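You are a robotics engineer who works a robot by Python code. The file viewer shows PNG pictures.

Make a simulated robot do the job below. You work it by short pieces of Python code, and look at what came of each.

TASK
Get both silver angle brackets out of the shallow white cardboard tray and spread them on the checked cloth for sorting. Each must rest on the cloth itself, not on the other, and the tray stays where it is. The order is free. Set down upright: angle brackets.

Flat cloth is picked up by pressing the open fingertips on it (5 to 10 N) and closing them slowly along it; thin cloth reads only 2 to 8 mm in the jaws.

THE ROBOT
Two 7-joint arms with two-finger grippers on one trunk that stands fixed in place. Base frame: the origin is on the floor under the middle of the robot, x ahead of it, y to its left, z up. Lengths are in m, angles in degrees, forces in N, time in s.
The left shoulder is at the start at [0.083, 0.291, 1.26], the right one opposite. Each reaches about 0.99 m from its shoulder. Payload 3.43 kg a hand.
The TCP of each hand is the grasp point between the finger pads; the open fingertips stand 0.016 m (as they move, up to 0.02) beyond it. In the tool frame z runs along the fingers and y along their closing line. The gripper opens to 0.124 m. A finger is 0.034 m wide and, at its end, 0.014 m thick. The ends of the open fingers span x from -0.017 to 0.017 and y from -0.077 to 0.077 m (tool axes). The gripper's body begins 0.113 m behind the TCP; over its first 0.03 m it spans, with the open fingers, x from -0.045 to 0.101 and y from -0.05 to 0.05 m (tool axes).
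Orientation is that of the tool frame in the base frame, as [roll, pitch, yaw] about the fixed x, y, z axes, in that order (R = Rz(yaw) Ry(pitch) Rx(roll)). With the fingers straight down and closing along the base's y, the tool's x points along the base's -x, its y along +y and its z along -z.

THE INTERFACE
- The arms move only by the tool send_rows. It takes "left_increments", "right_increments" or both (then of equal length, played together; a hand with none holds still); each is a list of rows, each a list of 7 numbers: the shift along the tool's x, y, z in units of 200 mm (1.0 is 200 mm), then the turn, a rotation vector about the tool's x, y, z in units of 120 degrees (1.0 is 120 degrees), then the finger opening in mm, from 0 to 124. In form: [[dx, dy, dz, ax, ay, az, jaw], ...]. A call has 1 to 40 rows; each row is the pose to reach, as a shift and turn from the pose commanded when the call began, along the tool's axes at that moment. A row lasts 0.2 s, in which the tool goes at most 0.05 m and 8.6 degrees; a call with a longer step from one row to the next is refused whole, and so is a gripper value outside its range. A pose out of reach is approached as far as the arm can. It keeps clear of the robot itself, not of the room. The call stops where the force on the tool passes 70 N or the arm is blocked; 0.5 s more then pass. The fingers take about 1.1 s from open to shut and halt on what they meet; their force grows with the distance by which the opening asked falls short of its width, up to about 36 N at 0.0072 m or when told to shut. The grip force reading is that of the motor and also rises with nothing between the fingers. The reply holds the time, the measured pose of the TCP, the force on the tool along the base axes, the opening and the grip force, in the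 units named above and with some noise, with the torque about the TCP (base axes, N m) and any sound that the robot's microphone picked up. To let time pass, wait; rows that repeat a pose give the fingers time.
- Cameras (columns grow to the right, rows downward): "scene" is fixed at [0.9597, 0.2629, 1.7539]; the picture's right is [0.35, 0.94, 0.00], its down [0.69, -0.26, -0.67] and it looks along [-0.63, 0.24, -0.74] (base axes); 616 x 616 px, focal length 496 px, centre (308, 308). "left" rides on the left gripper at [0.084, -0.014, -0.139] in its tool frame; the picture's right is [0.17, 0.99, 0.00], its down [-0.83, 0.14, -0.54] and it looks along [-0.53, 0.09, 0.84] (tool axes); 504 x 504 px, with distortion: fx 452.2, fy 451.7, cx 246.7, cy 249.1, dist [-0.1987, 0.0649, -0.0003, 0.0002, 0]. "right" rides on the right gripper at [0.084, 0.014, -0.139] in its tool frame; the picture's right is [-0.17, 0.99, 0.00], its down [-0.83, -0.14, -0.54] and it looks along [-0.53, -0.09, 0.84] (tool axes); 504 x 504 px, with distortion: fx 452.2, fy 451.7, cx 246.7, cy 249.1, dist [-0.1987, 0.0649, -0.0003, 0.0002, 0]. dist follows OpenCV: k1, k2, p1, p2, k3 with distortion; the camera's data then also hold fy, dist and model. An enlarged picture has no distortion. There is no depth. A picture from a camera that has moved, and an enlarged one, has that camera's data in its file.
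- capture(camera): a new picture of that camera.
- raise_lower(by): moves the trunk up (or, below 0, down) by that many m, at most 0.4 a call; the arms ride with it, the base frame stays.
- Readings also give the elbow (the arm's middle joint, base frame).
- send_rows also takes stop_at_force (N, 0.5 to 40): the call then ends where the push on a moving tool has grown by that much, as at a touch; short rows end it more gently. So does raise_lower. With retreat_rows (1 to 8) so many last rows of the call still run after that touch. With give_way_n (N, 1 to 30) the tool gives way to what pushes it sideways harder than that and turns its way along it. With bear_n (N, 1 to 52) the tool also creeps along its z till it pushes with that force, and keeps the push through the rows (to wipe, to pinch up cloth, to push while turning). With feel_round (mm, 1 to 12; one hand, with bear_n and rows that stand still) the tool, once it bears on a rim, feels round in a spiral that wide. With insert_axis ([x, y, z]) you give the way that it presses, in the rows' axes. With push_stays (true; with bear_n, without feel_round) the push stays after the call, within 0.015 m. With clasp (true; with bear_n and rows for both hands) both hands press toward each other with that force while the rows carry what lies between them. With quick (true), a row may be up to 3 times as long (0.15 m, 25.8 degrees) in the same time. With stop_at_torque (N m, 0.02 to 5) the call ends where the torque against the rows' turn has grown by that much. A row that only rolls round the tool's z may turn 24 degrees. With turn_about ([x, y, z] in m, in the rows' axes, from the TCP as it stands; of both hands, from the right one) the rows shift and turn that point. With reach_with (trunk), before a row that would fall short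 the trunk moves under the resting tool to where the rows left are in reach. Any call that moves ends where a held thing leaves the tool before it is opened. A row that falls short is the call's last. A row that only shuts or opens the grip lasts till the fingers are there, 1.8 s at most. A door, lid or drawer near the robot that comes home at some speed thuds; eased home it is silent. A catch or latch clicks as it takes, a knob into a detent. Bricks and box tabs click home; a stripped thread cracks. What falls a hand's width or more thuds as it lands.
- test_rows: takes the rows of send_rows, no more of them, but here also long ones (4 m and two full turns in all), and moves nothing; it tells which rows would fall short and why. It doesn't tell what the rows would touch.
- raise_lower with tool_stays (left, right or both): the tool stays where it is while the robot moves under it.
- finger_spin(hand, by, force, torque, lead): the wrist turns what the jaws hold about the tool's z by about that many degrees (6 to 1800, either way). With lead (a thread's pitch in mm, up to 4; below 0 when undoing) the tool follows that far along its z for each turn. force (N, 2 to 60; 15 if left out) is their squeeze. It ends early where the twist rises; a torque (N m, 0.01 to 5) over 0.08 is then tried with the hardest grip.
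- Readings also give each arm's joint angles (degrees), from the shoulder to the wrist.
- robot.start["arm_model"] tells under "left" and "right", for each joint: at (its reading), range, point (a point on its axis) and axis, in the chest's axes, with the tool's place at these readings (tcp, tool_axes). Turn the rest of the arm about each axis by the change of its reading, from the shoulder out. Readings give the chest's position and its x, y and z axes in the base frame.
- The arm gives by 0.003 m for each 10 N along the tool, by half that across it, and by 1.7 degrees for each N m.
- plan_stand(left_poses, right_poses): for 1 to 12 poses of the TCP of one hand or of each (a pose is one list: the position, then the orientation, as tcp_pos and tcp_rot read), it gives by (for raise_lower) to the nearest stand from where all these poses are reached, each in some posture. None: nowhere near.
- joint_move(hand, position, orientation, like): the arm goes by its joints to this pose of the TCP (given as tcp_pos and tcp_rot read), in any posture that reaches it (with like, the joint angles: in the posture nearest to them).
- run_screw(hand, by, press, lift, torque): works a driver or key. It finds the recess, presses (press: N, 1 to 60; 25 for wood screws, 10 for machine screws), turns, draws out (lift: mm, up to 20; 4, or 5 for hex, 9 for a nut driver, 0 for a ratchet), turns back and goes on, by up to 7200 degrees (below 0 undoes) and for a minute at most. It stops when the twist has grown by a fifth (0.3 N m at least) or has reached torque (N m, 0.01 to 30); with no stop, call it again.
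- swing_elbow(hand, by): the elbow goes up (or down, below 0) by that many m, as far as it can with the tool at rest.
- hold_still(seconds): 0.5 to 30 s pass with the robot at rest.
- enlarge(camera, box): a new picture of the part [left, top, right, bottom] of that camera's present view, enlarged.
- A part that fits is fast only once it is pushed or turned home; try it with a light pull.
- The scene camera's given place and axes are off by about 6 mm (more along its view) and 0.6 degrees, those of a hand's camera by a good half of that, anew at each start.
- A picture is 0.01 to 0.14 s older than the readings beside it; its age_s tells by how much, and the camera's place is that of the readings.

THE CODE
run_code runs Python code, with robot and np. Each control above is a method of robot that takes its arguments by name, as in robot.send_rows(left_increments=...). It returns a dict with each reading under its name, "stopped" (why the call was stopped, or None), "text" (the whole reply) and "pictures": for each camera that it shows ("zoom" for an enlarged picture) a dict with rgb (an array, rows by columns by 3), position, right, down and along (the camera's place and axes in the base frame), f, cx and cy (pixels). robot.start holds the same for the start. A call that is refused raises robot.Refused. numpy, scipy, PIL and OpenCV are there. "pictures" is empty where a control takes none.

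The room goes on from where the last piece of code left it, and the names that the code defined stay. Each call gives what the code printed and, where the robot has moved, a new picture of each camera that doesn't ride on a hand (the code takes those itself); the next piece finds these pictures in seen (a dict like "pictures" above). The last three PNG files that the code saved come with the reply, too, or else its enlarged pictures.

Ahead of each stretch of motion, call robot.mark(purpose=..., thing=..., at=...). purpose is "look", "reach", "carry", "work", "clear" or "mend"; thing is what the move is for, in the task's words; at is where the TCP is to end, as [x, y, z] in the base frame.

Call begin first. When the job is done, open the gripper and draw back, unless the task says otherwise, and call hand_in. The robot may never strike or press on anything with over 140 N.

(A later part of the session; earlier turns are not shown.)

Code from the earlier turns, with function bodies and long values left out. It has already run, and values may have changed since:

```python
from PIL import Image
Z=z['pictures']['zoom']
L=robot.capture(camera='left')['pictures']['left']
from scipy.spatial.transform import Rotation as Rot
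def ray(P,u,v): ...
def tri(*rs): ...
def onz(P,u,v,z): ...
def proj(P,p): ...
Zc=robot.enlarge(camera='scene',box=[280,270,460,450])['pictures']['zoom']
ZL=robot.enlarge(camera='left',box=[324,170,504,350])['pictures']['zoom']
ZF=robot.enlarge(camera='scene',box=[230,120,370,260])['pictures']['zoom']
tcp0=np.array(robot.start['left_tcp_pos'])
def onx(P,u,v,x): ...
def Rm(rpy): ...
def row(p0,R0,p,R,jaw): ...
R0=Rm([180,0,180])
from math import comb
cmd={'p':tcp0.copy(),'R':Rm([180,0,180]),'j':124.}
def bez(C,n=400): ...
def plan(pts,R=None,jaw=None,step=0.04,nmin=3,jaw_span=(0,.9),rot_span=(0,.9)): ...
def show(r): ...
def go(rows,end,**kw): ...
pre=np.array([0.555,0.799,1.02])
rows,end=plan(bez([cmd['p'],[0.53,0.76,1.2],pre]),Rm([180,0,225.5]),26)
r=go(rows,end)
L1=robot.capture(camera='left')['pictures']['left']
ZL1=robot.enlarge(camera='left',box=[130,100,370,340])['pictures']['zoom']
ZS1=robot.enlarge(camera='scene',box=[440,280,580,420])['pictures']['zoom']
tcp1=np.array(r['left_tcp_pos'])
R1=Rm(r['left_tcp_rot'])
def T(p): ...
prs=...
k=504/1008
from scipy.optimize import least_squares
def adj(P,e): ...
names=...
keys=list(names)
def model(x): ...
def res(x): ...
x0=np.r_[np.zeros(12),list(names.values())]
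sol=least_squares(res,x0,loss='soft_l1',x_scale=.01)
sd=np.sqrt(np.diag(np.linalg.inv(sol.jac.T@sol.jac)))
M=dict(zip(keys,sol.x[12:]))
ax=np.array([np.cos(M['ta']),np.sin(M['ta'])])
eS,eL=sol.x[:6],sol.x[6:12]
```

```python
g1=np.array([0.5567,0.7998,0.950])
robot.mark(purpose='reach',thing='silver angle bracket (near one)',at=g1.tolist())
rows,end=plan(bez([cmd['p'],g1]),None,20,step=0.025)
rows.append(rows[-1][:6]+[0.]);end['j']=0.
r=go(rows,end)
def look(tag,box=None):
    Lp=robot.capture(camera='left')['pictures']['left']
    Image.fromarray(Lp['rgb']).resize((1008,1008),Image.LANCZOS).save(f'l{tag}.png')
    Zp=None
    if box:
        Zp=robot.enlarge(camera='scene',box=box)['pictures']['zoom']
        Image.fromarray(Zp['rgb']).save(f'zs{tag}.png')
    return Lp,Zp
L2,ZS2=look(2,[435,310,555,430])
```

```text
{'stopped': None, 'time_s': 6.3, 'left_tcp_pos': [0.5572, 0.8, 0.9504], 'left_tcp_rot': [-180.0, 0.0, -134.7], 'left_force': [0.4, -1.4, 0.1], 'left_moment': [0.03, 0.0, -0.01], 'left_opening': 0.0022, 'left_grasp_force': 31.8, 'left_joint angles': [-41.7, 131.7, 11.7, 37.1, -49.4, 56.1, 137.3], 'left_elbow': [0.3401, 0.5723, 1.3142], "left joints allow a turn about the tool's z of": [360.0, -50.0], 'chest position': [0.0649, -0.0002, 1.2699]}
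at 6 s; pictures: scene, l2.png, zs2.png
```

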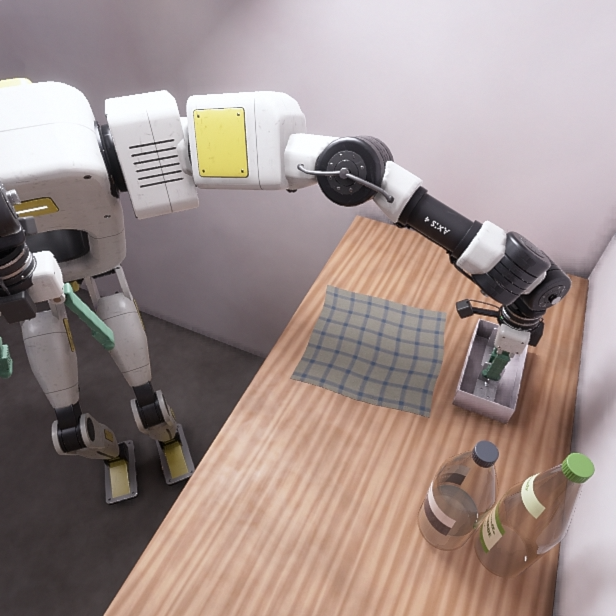

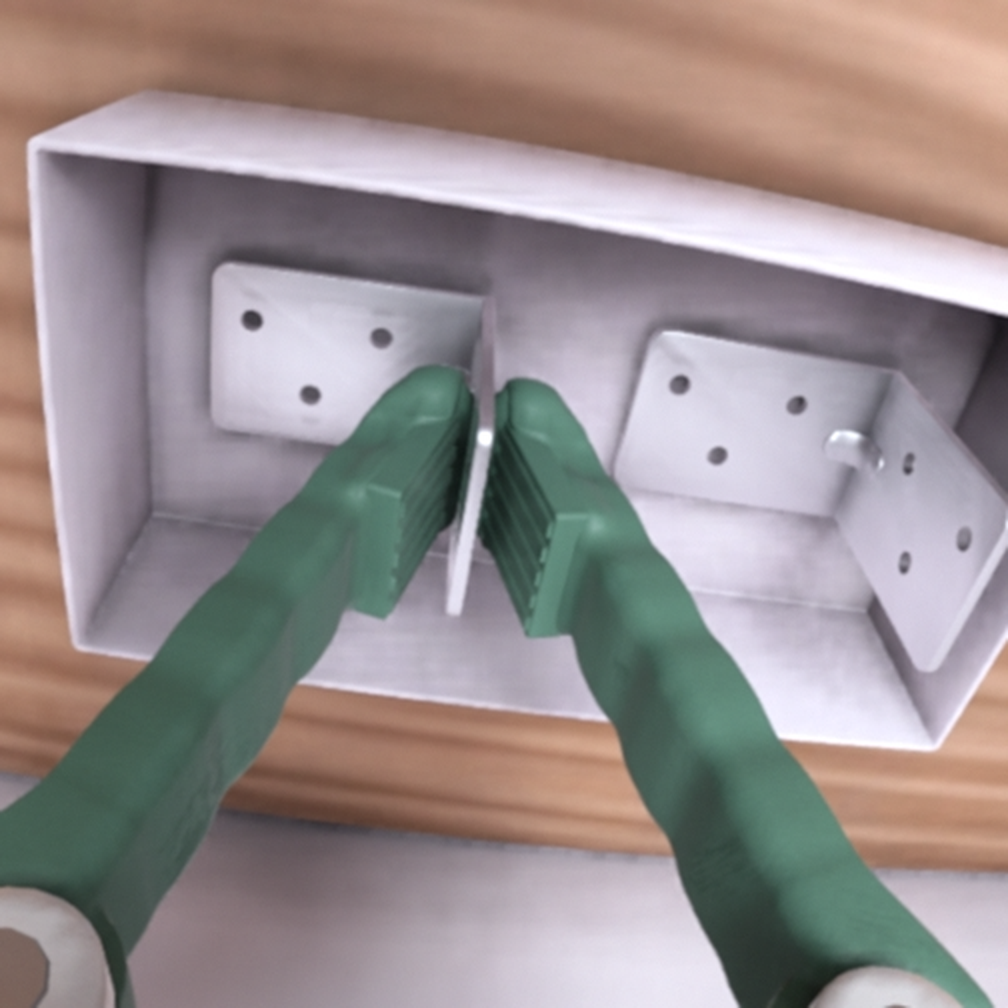

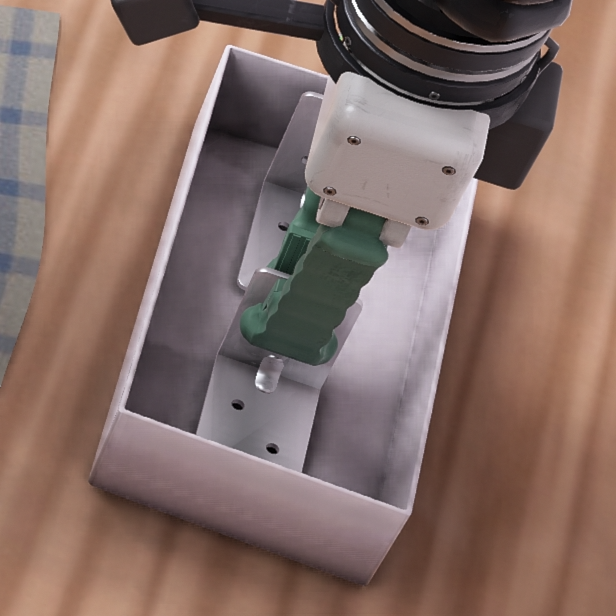

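```python
d1=np.array([0.412,0.610,0.964])
pts=bez([g1,g1+[0,0,.10],g1+[0,0,.14],d1+[0,0,.11],d1])
lat=np.linalg.norm(pts[:,:2]-g1[:2],axis=1)
print([(l,round(float(np.interp(l,lat,pts[:,2]))-g1[2],3)) for l in (.005,.01,.02,.03,.08)])
rows,end=plan(pts,None,0,step=0.035)
robot.mark(purpose='carry',thing='silver angle bracket (near one)',at=[0.412,0.610,0.950])
r=go(rows,end)
L3,ZS3=look(3,[300,290,430,420])
```

```text
[(0.005, np.float64(0.061)), (0.01, np.float64(0.074)), (0.02, np.float64(0.088)), (0.03, np.float64(0.096)), (0.08, np.float64(0.11))]
{'stopped': None, 'time_s': 9.8, 'left_tcp_pos': [0.4128, 0.6088, 0.9651], 'left_tcp_rot': [-180.0, -0.1, -134.7], 'left_force': [-0.8, -0.2, 0.2], 'left_moment': [-0.01, -0.01, 0.03], 'left_opening': 0.0022, 'left_grasp_force': 31.6, 'left_joint angles': [14.2, 111.0, -0.4, 109.8, -67.2, 13.4, 160.8], 'left_elbow': [0.1516, 0.6474, 1.3859], "left joints allow a turn about the tool's z of": [350.0, -10.0], 'chest position': [0.0651, -0.0001, 1.2692]}
at 10 s; pictures: scene, l3.png, zs3.png
```

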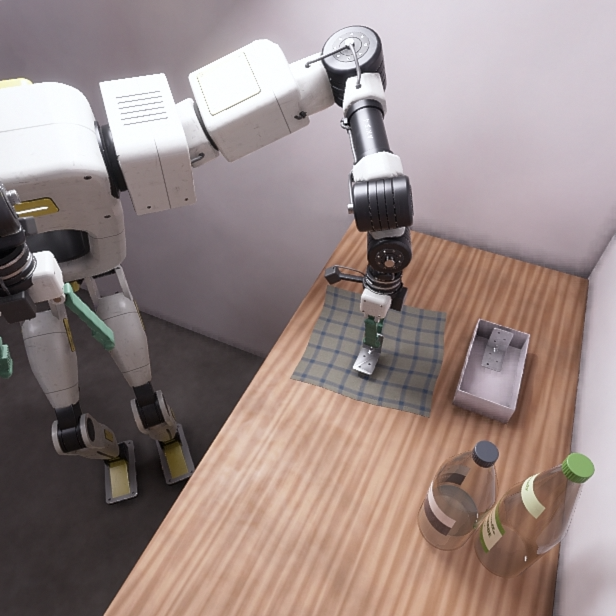

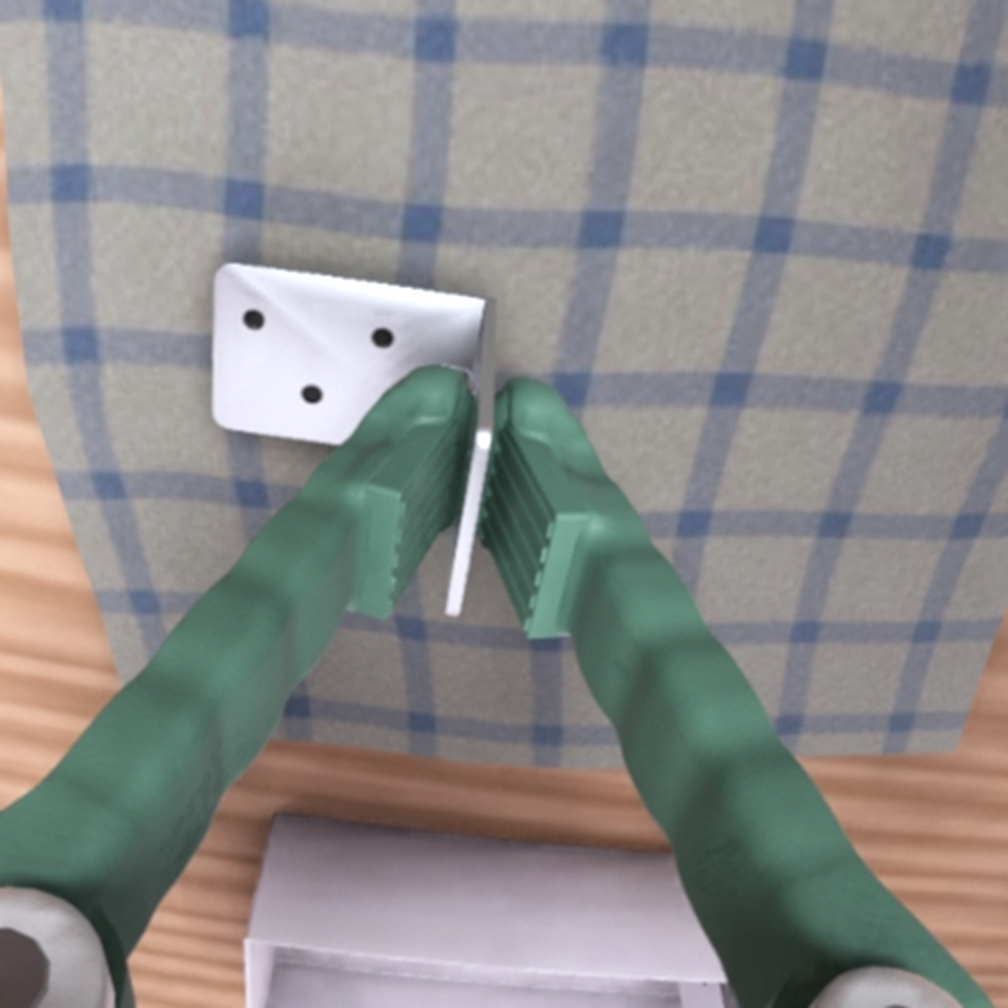

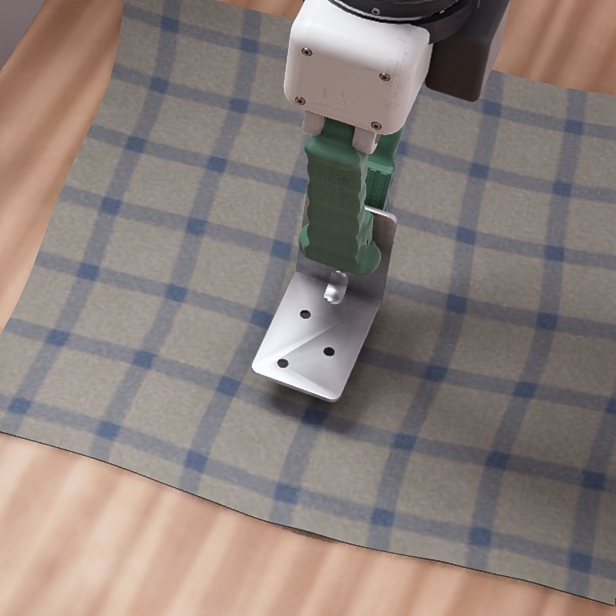

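```python
rows,end=plan(bez([cmd['p'],[0.412,0.610,0.9475]]),None,0,nmin=5)
r=go(rows,end,stop_at_force=3)
L4,ZS4=look(4,[300,290,430,420])
```

```text
{'stopped': None, 'time_s': 11.1, 'left_tcp_pos': [0.4135, 0.6104, 0.9491], 'left_tcp_rot': [-180.0, 0.0, -134.7], 'left_force': [0.1, -0.2, -0.9], 'left_moment': [0.01, 0.03, 0.0], 'left_opening': 0.0022, 'left_grasp_force': 31.3, 'left_joint angles': [11.5, 110.3, 0.3, 109.3, -65.7, 12.0, 160.7], 'left_elbow': [0.1547, 0.6529, 1.3762], "left joints allow a turn about the tool's z of": [350.0, -10.0], 'chest position': [0.0652, -0.0002, 1.2692]}
at 11 s; pictures: scene, l4.png, zs4.png
```

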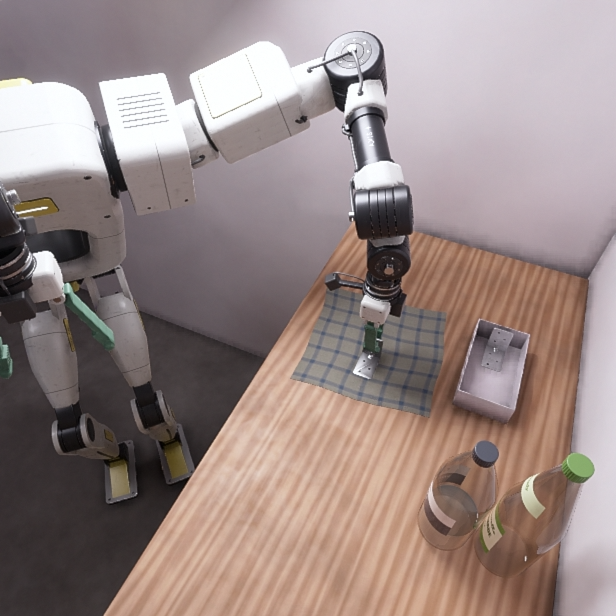

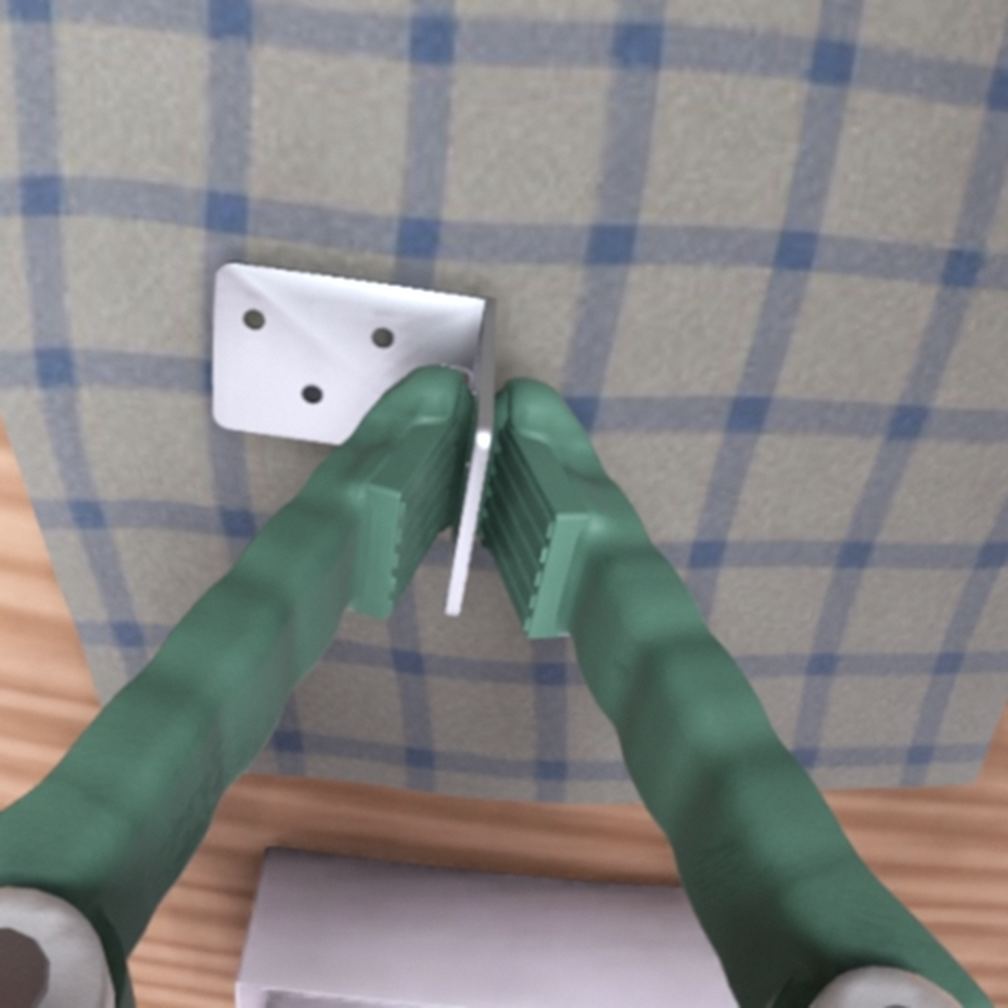

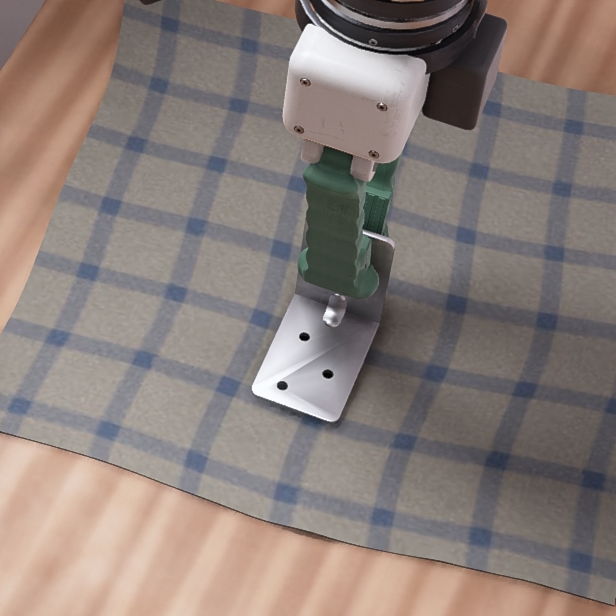

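```python
robot.mark(purpose='carry',thing='silver angle bracket (near one)',at=[0.412,0.610,0.947])
rows,end=plan(bez([cmd['p'],[0.412,0.610,0.942]]),None,0,nmin=3)
r=go(rows,end,stop_at_force=2.5)
L4,ZS4=look(4,[300,290,430,420])
```

```text
STOPPED time_s: 12.2
left_tcp_pos: [0.4138, 0.6099, 0.9476]
left_tcp_rot: [-180.0, 0.0, -134.7]
left_force: [0.1, 0.5, 1.0]
left_moment: [-0.01, -0.01, 0.0]
left_opening: 0.0022
left_grasp_force: 31.8
left_joint angles: [11.1, 110.2, 0.4, 109.1, -65.5, 11.9, 160.5]
left_elbow: [0.1564, 0.6525, 1.3765]
right_tcp_pos: [0.426, 0.0768, 1.181]
right_tcp_rot: [180.0, 0.1, -180.0]
right_force: [-0.4, 0.5, -0.4]
right_moment: [0.0, 0.03, 0.04]
right_opening: 0.1239
right_grasp_force: 0.2
right_joint angles: [158.2, -7.9, -90.5, 89.5, -83.7, 37.9, -170.5]
right_elbow: [0.3799, -0.206, 1.492]
left joints allow a turn about the tool's z of: [350.0, -10.0]
trunk travel left (down, up): [-0.416, 0.174]
chest position: [0.0649, -0.0002, 1.2693]
chest axes: [[0.8671, 0.0, -0.4981], [0.0, 1.0, 0.0], [0.4981, 0.0, 0.8671]]
stopped in row 3 (left hand): the force on the tool changed by as much as was asked; the commanded pose now lies on the row's line, as far along as the tool got
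{'stopped': "stopped in row 3 (left hand): the force on the tool changed by as much as was asked; the commanded pose now lies on the row's line, as far along as the tool got", 'time_s': 12.2, 'left_tcp_pos': [0.4138, 0.6099, 0.9476], 'left_tcp_rot': [-180.0, 0.0, -134.7], 'left_force': [0.1, 0.5, 1.0], 'left_moment': [-0.01, -0.01, 0.0], 'left_opening': 0.0022, 'left_grasp_force': 31.8, 'left_joint angles': [11.1, 110.2, 0.4, 109.1, -65.5, 11.9, 160.5], 'left_elbow': [0.1564, 0.6525, 1.3765], "left joints allow a turn about the tool's z of": [350.0, -10.0], 'chest position': [0.0649, -0.0002, 1.2693]}
at 12 s; pictures: scene, l4.png, zs4.png
```

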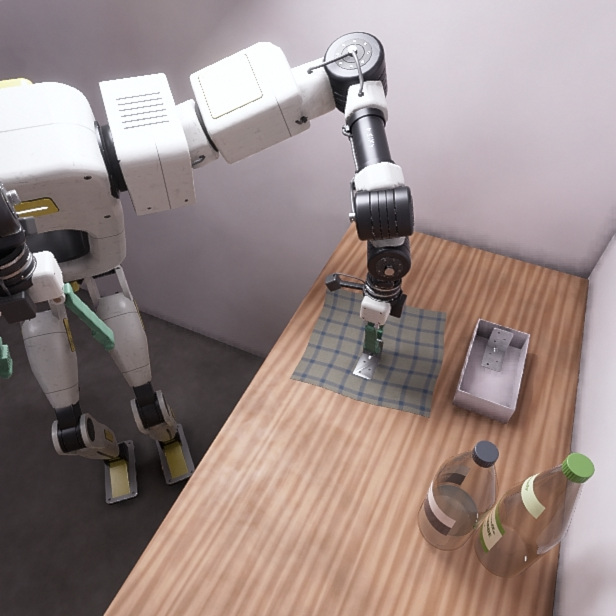

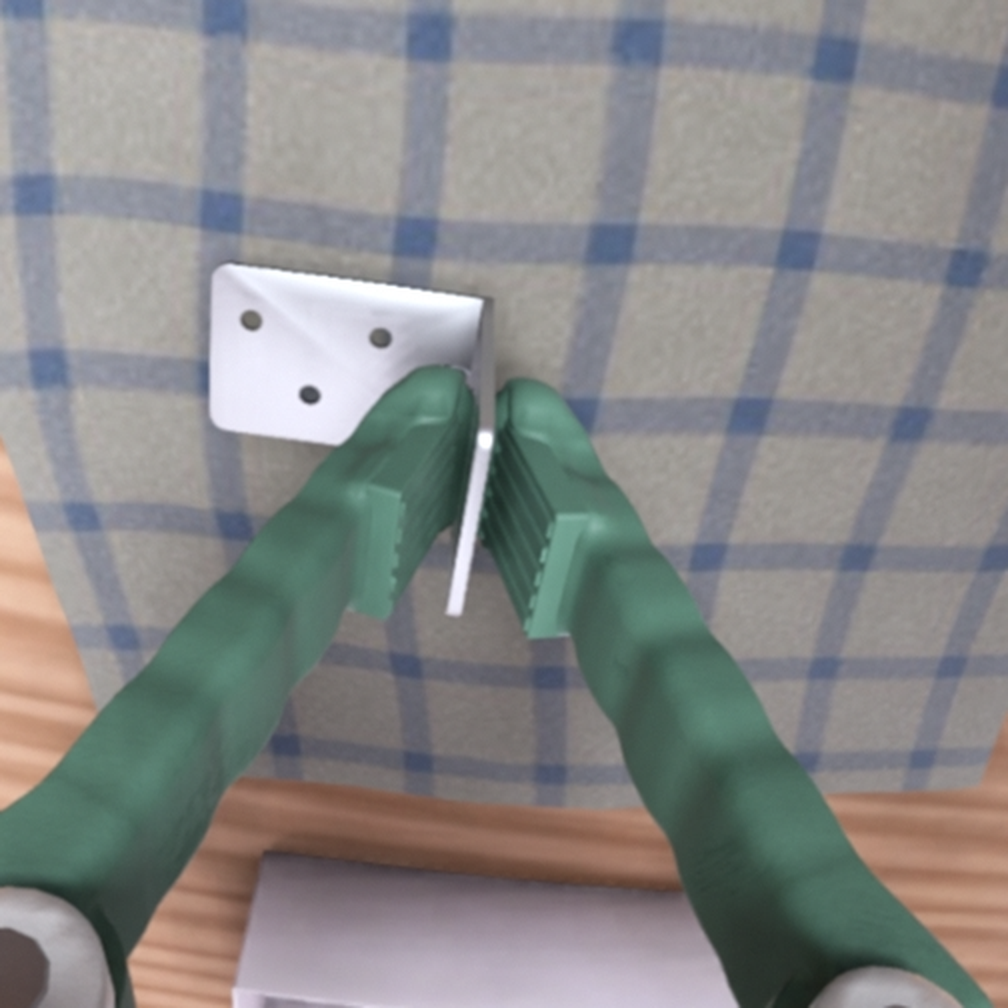

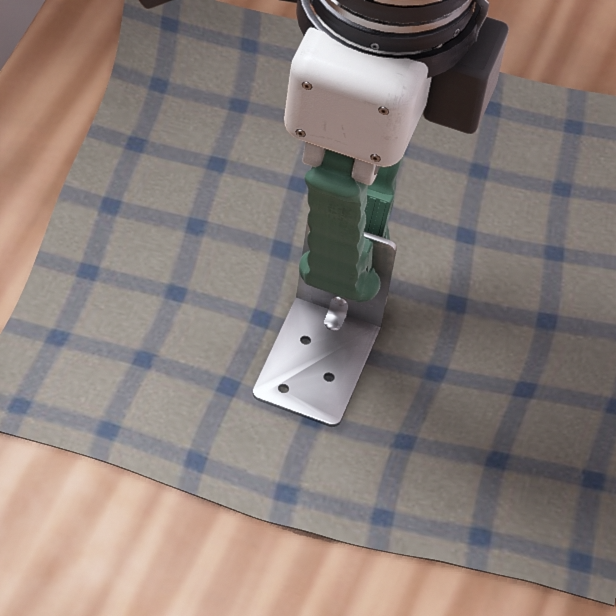

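```python
cmd['p']=np.array([0.4128,0.610,0.9472])
robot.mark(purpose='clear',thing='silver angle bracket (near one)',at=cmd['p'].tolist())
r=go([[0,0,0,0,0,0,18.]],dict(j=18.))
b2=np.array([M['b2x'],M['b2y']])
pre2=np.r_[b2-ax*0.0023,0.992]
p0=cmd['p'].copy()
pts=bez([p0,p0+[0,0,.09],p0+[0,0,.10],pre2+[0,0,.08],pre2])
lat=np.linalg.norm(pts[:,:2]-p0[:2],axis=1)
print([(l,round(float(np.interp(l,lat,pts[:,2])),3)) for l in (.002,.005,.01,.02,.15,.2,.25)])
rows,end=plan(pts,Rm([180,0,225.7]),13,step=0.04,jaw_span=(.3,.7))
robot.mark(purpose='reach',thing='silver angle bracket (far one)',at=[float(b2[0]),float(b2[1]),0.959])
r=go(rows,end)
L5,ZS5=look(5,[435,300,555,420])
ZL5=robot.enlarge(camera='left',box=[170,120,360,310])['pictures']['zoom']
Image.fromarray(ZL5['rgb']).resize((1008,1008),Image.LANCZOS).save('zl5.png')
```

```text
{'stopped': None, 'time_s': 12.9, 'left_tcp_pos': [0.4137, 0.6098, 0.9477], 'left_tcp_rot': [-180.0, 0.0, -134.7], 'left_force': [0.2, -0.4, 0.4], 'left_mean force': [-0.1, 0.26, 0.25], 'left_moment': [-0.01, 0.0, -0.03], 'left_opening': 0.0178, 'left_grasp_force': 0.1, 'left_joint angles': [11.2, 110.2, 0.3, 109.1, -65.5, 11.9, 160.5], 'left_elbow': [0.1549, 0.6546, 1.3774], "left joints allow a turn about the tool's z of": [350.0, -10.0], 'chest position': [0.065, -0.0002, 1.2693]}
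[(0.002, 0.986), (0.005, 0.997), (0.01, 1.007), (0.02, 1.019), (0.15, 1.044), (0.2, 1.039), (0.25, 1.021)]
{'stopped': None, 'time_s': 16.2, 'left_tcp_pos': [0.4906, 0.8662, 0.9922], 'left_tcp_rot': [180.0, -0.1, -134.3], 'left_force': [-0.2, 0.1, 0.5], 'left_moment': [0.01, -0.01, -0.02], 'left_opening': 0.0123, 'left_grasp_force': 0.0, 'left_joint angles': [-36.8, 127.3, 0.5, 32.7, -48.1, 64.3, 130.5], 'left_elbow': [0.3094, 0.5981, 1.3209], "left joints allow a turn about the tool's z of": [360.0, -50.0], 'chest position': [0.0652, -0.0003, 1.2693]}
at 16 s; pictures: scene, l5.png, zs5.png, zl5.png
```

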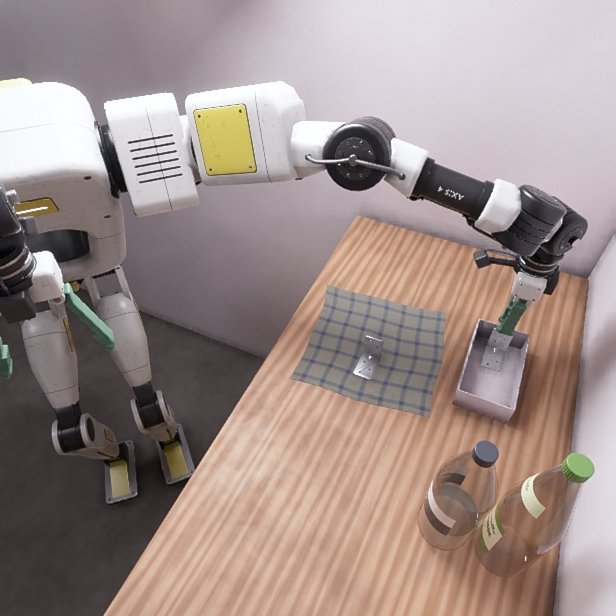

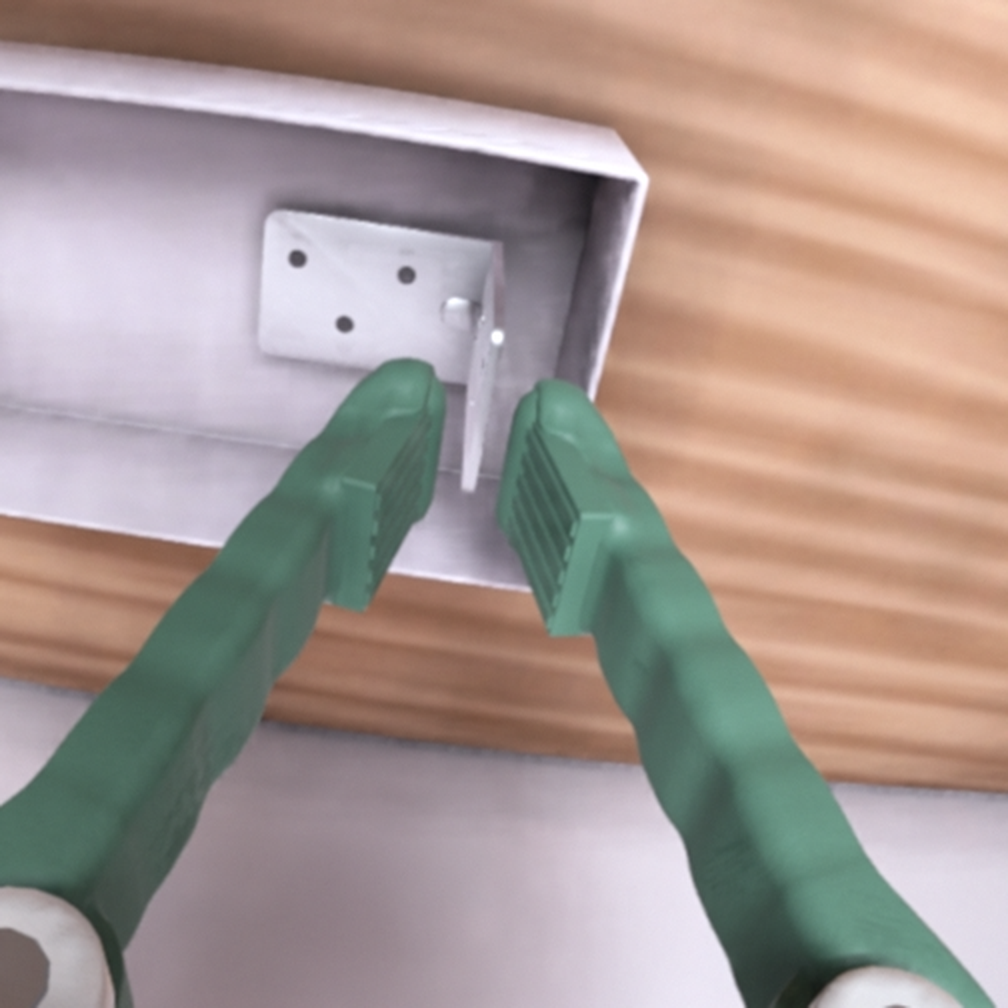

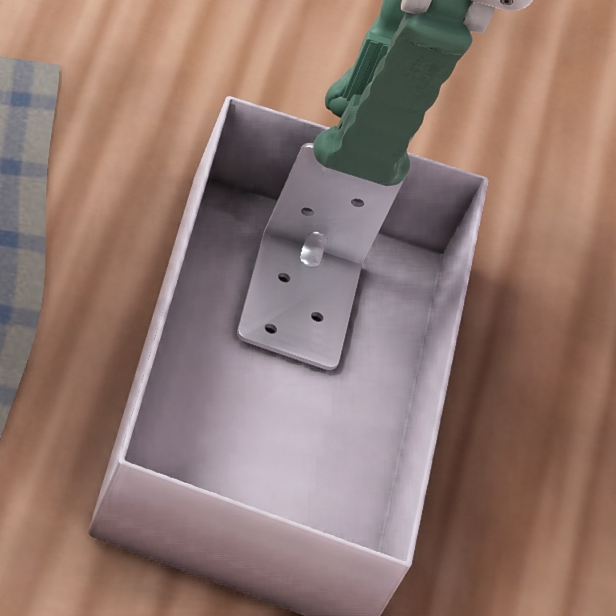

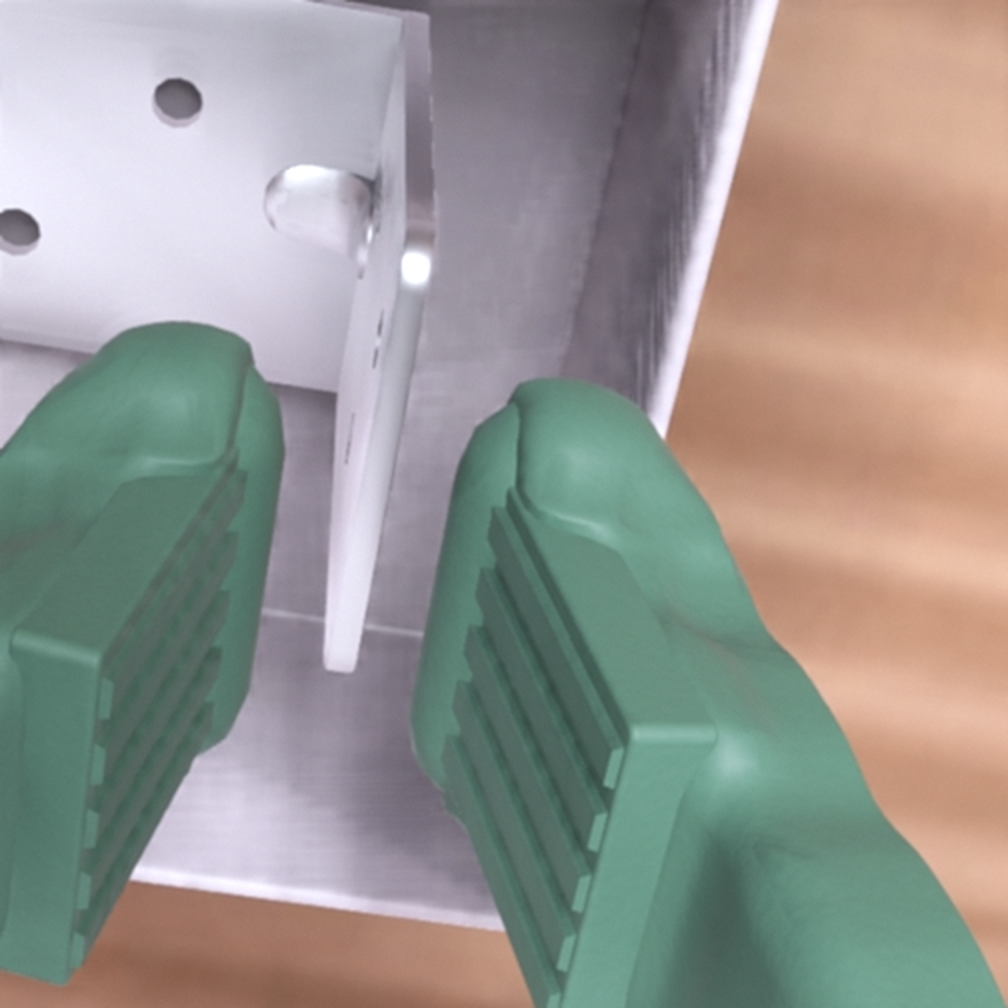

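```python
tcp5=np.array(r['left_tcp_pos']);R5=Rm(r['left_tcp_rot'])
T5=lambda p:(R5.inv().apply(p-tcp5)*1000).round(1)
Q=adj(ZL5,eL)
for n,b,z in [('top near',(417,265),.963),('top far',(341,668),.963),('rim in',(700,215),.953),('rim in',(650,410),.953),('rim out',(668,420),.953),
 ('Lin',(284,440),tcp5[2]-.012),('Lin',(250,690),tcp5[2]-.012),('Rin',(458,470),tcp5[2]-.012),('Rin',(412,715),tcp5[2]-.012),('Rout tip',(640,410),tcp5[2]-.011),('Rout',(715,515),tcp5[2]+.001)]:
    print(n,T5(onz(Q,b[0]/2,b[1]/2,z)))
# finger outline from the open picture, swung to the present opening
Qf=adj(ZF,eS)
hinge=np.array([M['hy'],M['hz']])
def yz(p,dx):
    q=onx(Qf,p[0]/2,p[1]/2,tcp0[0]+dx)-tcp0;return np.array([abs(q[1]),-q[2]])
a=np.array([M['qy'],M['qz']])-hinge
pt=T5(onz(Q,628/2,727/2,tcp5[2]+.023))/1000
b=np.array([pt[1],pt[2]])-hinge
th=np.arctan2(b[1],b[0])-np.arctan2(a[1],a[0]);Rr=np.array([[np.cos(th),-np.sin(th)],[np.sin(th),np.cos(th)]])
for n,p,dx in [('tip',(240,1133),.014),('in',(278,1100),.014),('out',(200,1095),.014),('out2',(205,1040),.013),('out3',(222,960),.012),('tipB',(970,963),.014),('outB',(1012,915),.014),('outB2',(995,850),.012)]:
    print(n,((Rr@(yz(p,dx)-hinge)+hinge)*1000).round(1))
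```

```text
top near [19.   0.9 29.2]
top far [-18.    0.6  29.2]
rim in [22.9 23.3 39.2]
rim in [ 5.4 23.  39.2]
rim out [ 4.7 24.8 39.2]
Lin [11.2 -7.6 12. ]
Lin [-10.4  -7.2  12. ]
Rin [10.9  5.2 12. ]
Rin [-10.6   5.5  12. ]
Rout tip [18.2 16.9 11. ]
Rout [17.  21.3 -1. ]
tip [11.1 16.2]
in [7.1 7.8]
out [21.8  9.8]
out2 [25.2 -1. ]
out3 [ 28.5 -16.9]
tipB [ 8.3 15.5]
outB [19.6 11.3]
outB2 [23.3 -2.9]
at 16 s; pictures: none, as the robot has not moved
```

```python
g2=cmd['p'].copy();g2[2]=0.9585
robot.mark(purpose='reach',thing='silver angle bracket (far one)',at=g2.round(4).tolist())
rows,end=plan(bez([cmd['p'],g2]),None,13,nmin=4)
r=go(rows,end,stop_at_force=3.5)
if r['stopped'] is None:
    r=go([[0,0,0,0,0,0,0.]],dict(j=0.))
L6,ZS6=look(6,[435,300,555,420])
```

```text
{'stopped': None, 'time_s': 17.9, 'left_tcp_pos': [0.4912, 0.8664, 0.9589], 'left_tcp_rot': [179.9, -0.2, -134.3], 'left_force': [0.6, -0.4, 0.4], 'left_moment': [-0.02, 0.03, -0.03], 'left_opening': 0.0123, 'left_grasp_force': 0.1, 'left_joint angles': [-41.1, 126.2, 4.2, 32.4, -45.2, 62.1, 132.7], 'left_elbow': [0.309, 0.6009, 1.305], "left joints allow a turn about the tool's z of": [360.0, -50.0], 'chest position': [0.0651, -0.0001, 1.2692]}
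{'stopped': None, 'time_s': 18.6, 'left_tcp_pos': [0.4912, 0.8665, 0.959], 'left_tcp_rot': [179.9, -0.2, -134.3], 'left_force': [0.2, 0.5, -0.4], 'left_mean force': [0.04, 0.05, -0.11], 'left_moment': [-0.03, 0.0, -0.02], 'left_opening': 0.0025, 'left_grasp_force': 31.4, 'left_joint angles': [-41.2, 126.2, 4.1, 32.3, -45.1, 62.2, 132.8], 'left_elbow': [0.3093, 0.6028, 1.3061], "left joints allow a turn about the tool's z of": [360.0, -50.0], 'chest position': [0.065, -0.0002, 1.2693]}
at 19 s; pictures: scene, l6.png, zs6.png
```

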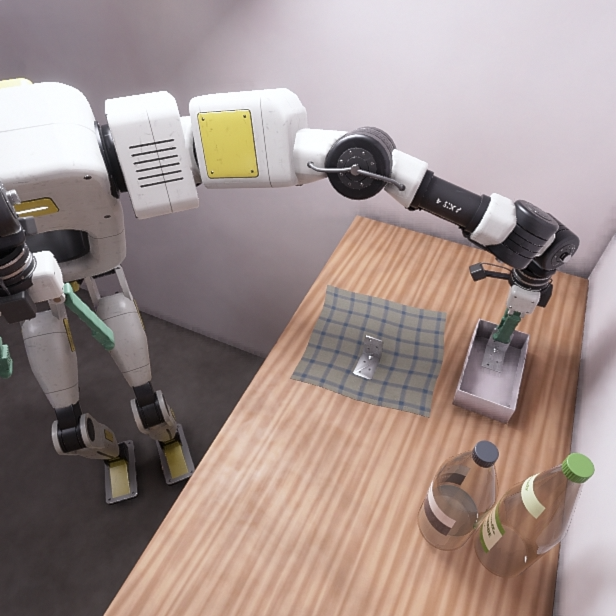

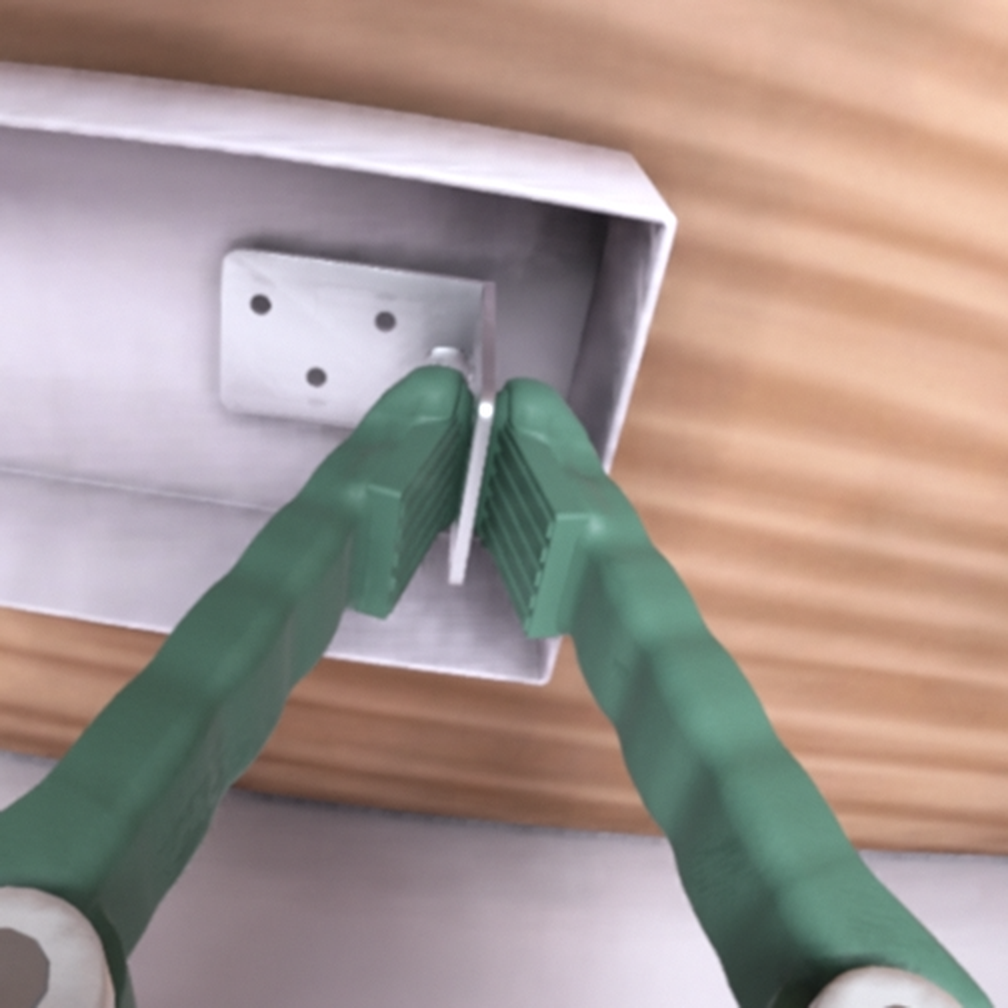

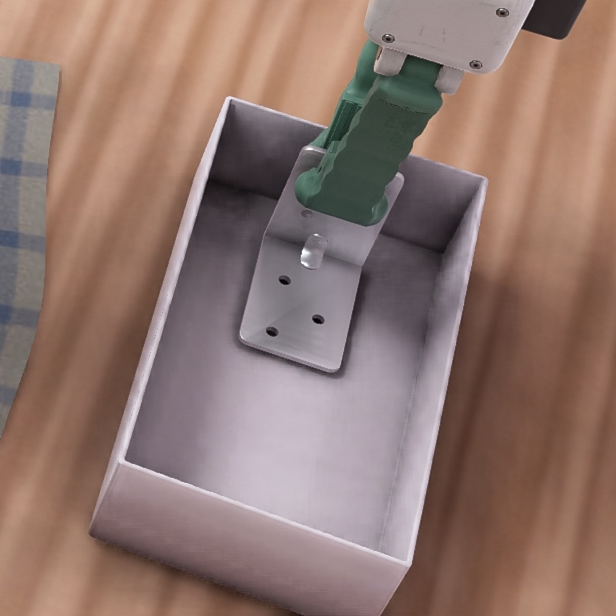

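```python
d2=np.array([0.324,0.692,0.965])
g2=cmd['p'].copy()
pts=bez([g2,g2+[0.002,-0.002,.10],g2+[0.002,-0.002,.14],d2+[0,0,.115],d2])
rows,end=plan(pts,None,0,step=0.035)
t=robot.test_rows(left_increments=rows)['text'];print(t)
if t.startswith('every row'):
    robot.mark(purpose='carry',thing='silver angle bracket (far one)',at=[0.324,0.692,0.956])
    r=go(rows,end)
    if r['stopped'] is None:
        rows,end=plan(bez([cmd['p'],[0.324,0.692,0.950]]),None,0,nmin=5)
        r=go(rows,end,stop_at_force=2.5)
L7,ZS7=look(7,[300,275,430,405])
```

```text
every row is in reach
{'stopped': None, 'time_s': 22.4, 'left_tcp_pos': [0.324, 0.6939, 0.9666], 'left_tcp_rot': [179.9, -0.2, -134.3], 'left_force': [0.1, 0.3, -1.5], 'left_moment': [0.03, 0.02, -0.01], 'left_opening': 0.0025, 'left_grasp_force': 31.7, 'left_joint angles': [47.0, 113.5, -39.2, 107.7, -64.0, 15.5, 145.5], 'left_elbow': [0.0664, 0.6547, 1.3985], "left joints allow a turn about the tool's z of": [340.0, -30.0], 'chest position': [0.0651, -0.0, 1.2689]}
STOPPED time_s: 23.9
left_tcp_pos: [0.3247, 0.6935, 0.9554]
left_tcp_rot: [179.9, -0.2, -134.3]
left_force: [0.4, 0.3, 0.5]
left_moment: [0.03, -0.04, 0.03]
left_opening: 0.0025
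left_grasp_force: 30.8
left_joint angles: [46.8, 112.7, -39.9, 107.4, -63.3, 14.5, 145.4]
left_elbow: [0.0686, 0.6536, 1.3877]
right_tcp_pos: [0.4259, 0.0768, 1.181]
right_tcp_rot: [180.0, 0.1, -180.0]
right_force: [0.0, -0.1, 0.2]
right_moment: [-0.02, -0.02, 0.04]
right_opening: 0.1239
right_grasp_force: 0.0
right_joint angles: [158.2, -7.9, -90.5, 89.5, -83.7, 37.9, -170.6]
right_elbow: [0.3799, -0.206, 1.492]
left joints allow a turn about the tool's z of: [340.0, -30.0]
trunk travel left (down, up): [-0.416, 0.175]
chest position: [0.065, -0.0002, 1.2689]
chest axes: [[0.8669, 0.0, -0.4984], [0.0, 1.0, 0.0], [0.4984, 0.0, 0.8669]]
stopped in row 5 (left hand): the force on the tool changed by as much as was asked; the commanded pose now lies on the row's line, as far along as the tool got
{'stopped': "stopped in row 5 (left hand): the force on the tool changed by as much as was asked; the commanded pose now lies on the row's line, as far along as the tool got", 'time_s': 23.9, 'left_tcp_pos': [0.3247, 0.6935, 0.9554], 'left_tcp_rot': [179.9, -0.2, -134.3], 'left_force': [0.4, 0.3, 0.5], 'left_moment': [0.03, -0.04, 0.03], 'left_opening': 0.0025, 'left_grasp_force': 30.8, 'left_joint angles': [46.8, 112.7, -39.9, 107.4, -63.3, 14.5, 145.4], 'left_elbow': [0.0686, 0.6536, 1.3877], "left joints allow a turn about the tool's z of": [340.0, -30.0], 'chest position': [0.065, -0.0002, 1.2689]}
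at 24 s; pictures: scene, l7.png, zs7.png
```

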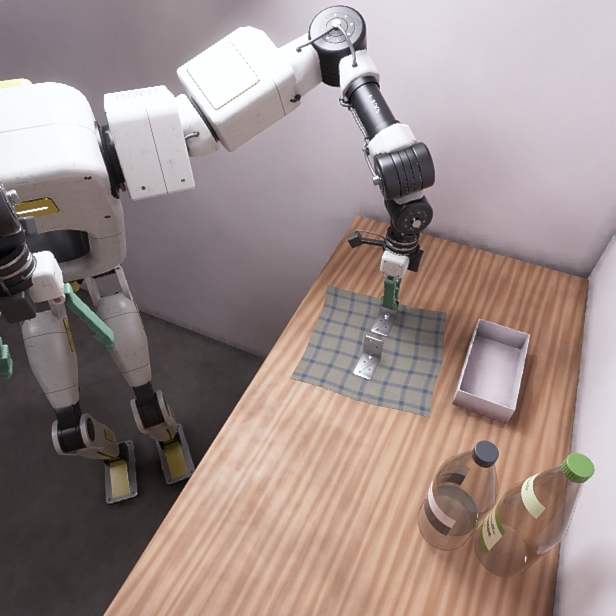

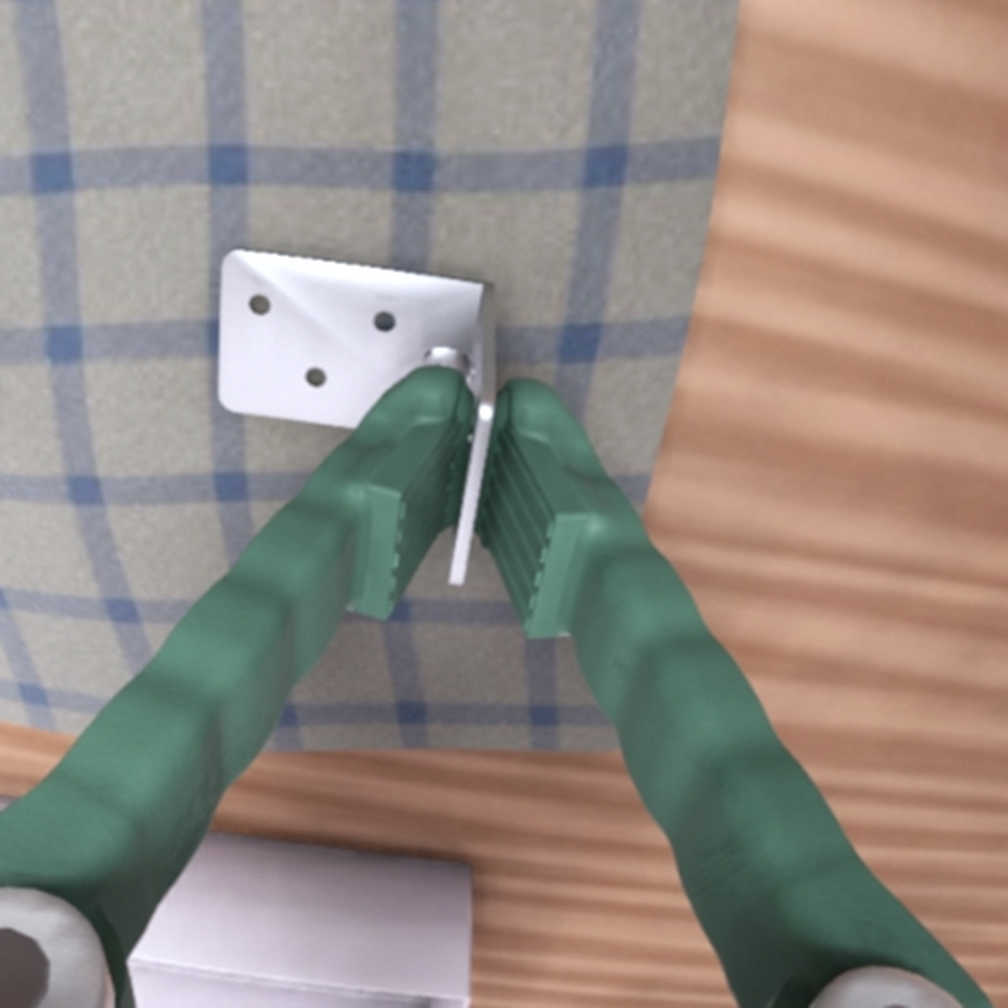

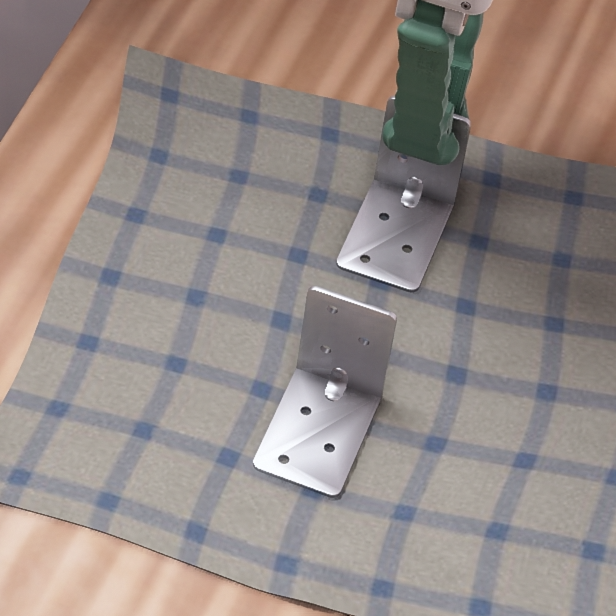

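```python
cmd['p']=np.array([0.3243,0.693,0.955])
p0=cmd['p'].copy();fin=np.array([0.335,0.63,1.14])
robot.mark(purpose='clear',thing='silver angle bracket (far one)',at=fin.tolist())
cmd['j']=24.
rows,end=plan(bez([p0,p0+[0,0,.12],fin]),None,124,jaw_span=(0,.95))
rows=[[0,0,0,0,0,0,24.]]+rows
t=robot.test_rows(left_increments=rows)['text'];print(t)
if t.startswith('every row'): r=go(rows,end)
L8,ZS8=look(8,[280,220,540,480])
```

```text
every row is in reach
{'stopped': None, 'time_s': 26.4, 'left_tcp_pos': [0.3326, 0.6289, 1.1406], 'left_tcp_rot': [179.9, 0.1, -134.2], 'left_force': [0.2, -0.4, -0.7], 'left_moment': [0.02, 0.0, -0.02], 'left_opening': 0.124, 'left_grasp_force': 0.0, 'left_joint angles': [45.3, 130.8, -19.6, 114.3, -71.9, 35.1, 153.0], 'left_elbow': [0.0461, 0.5909, 1.5004], "left joints allow a turn about the tool's z of": [330.0, -20.0], 'chest position': [0.0651, -0.0001, 1.2689]}
at 26 s; pictures: scene, l8.png, zs8.png
```

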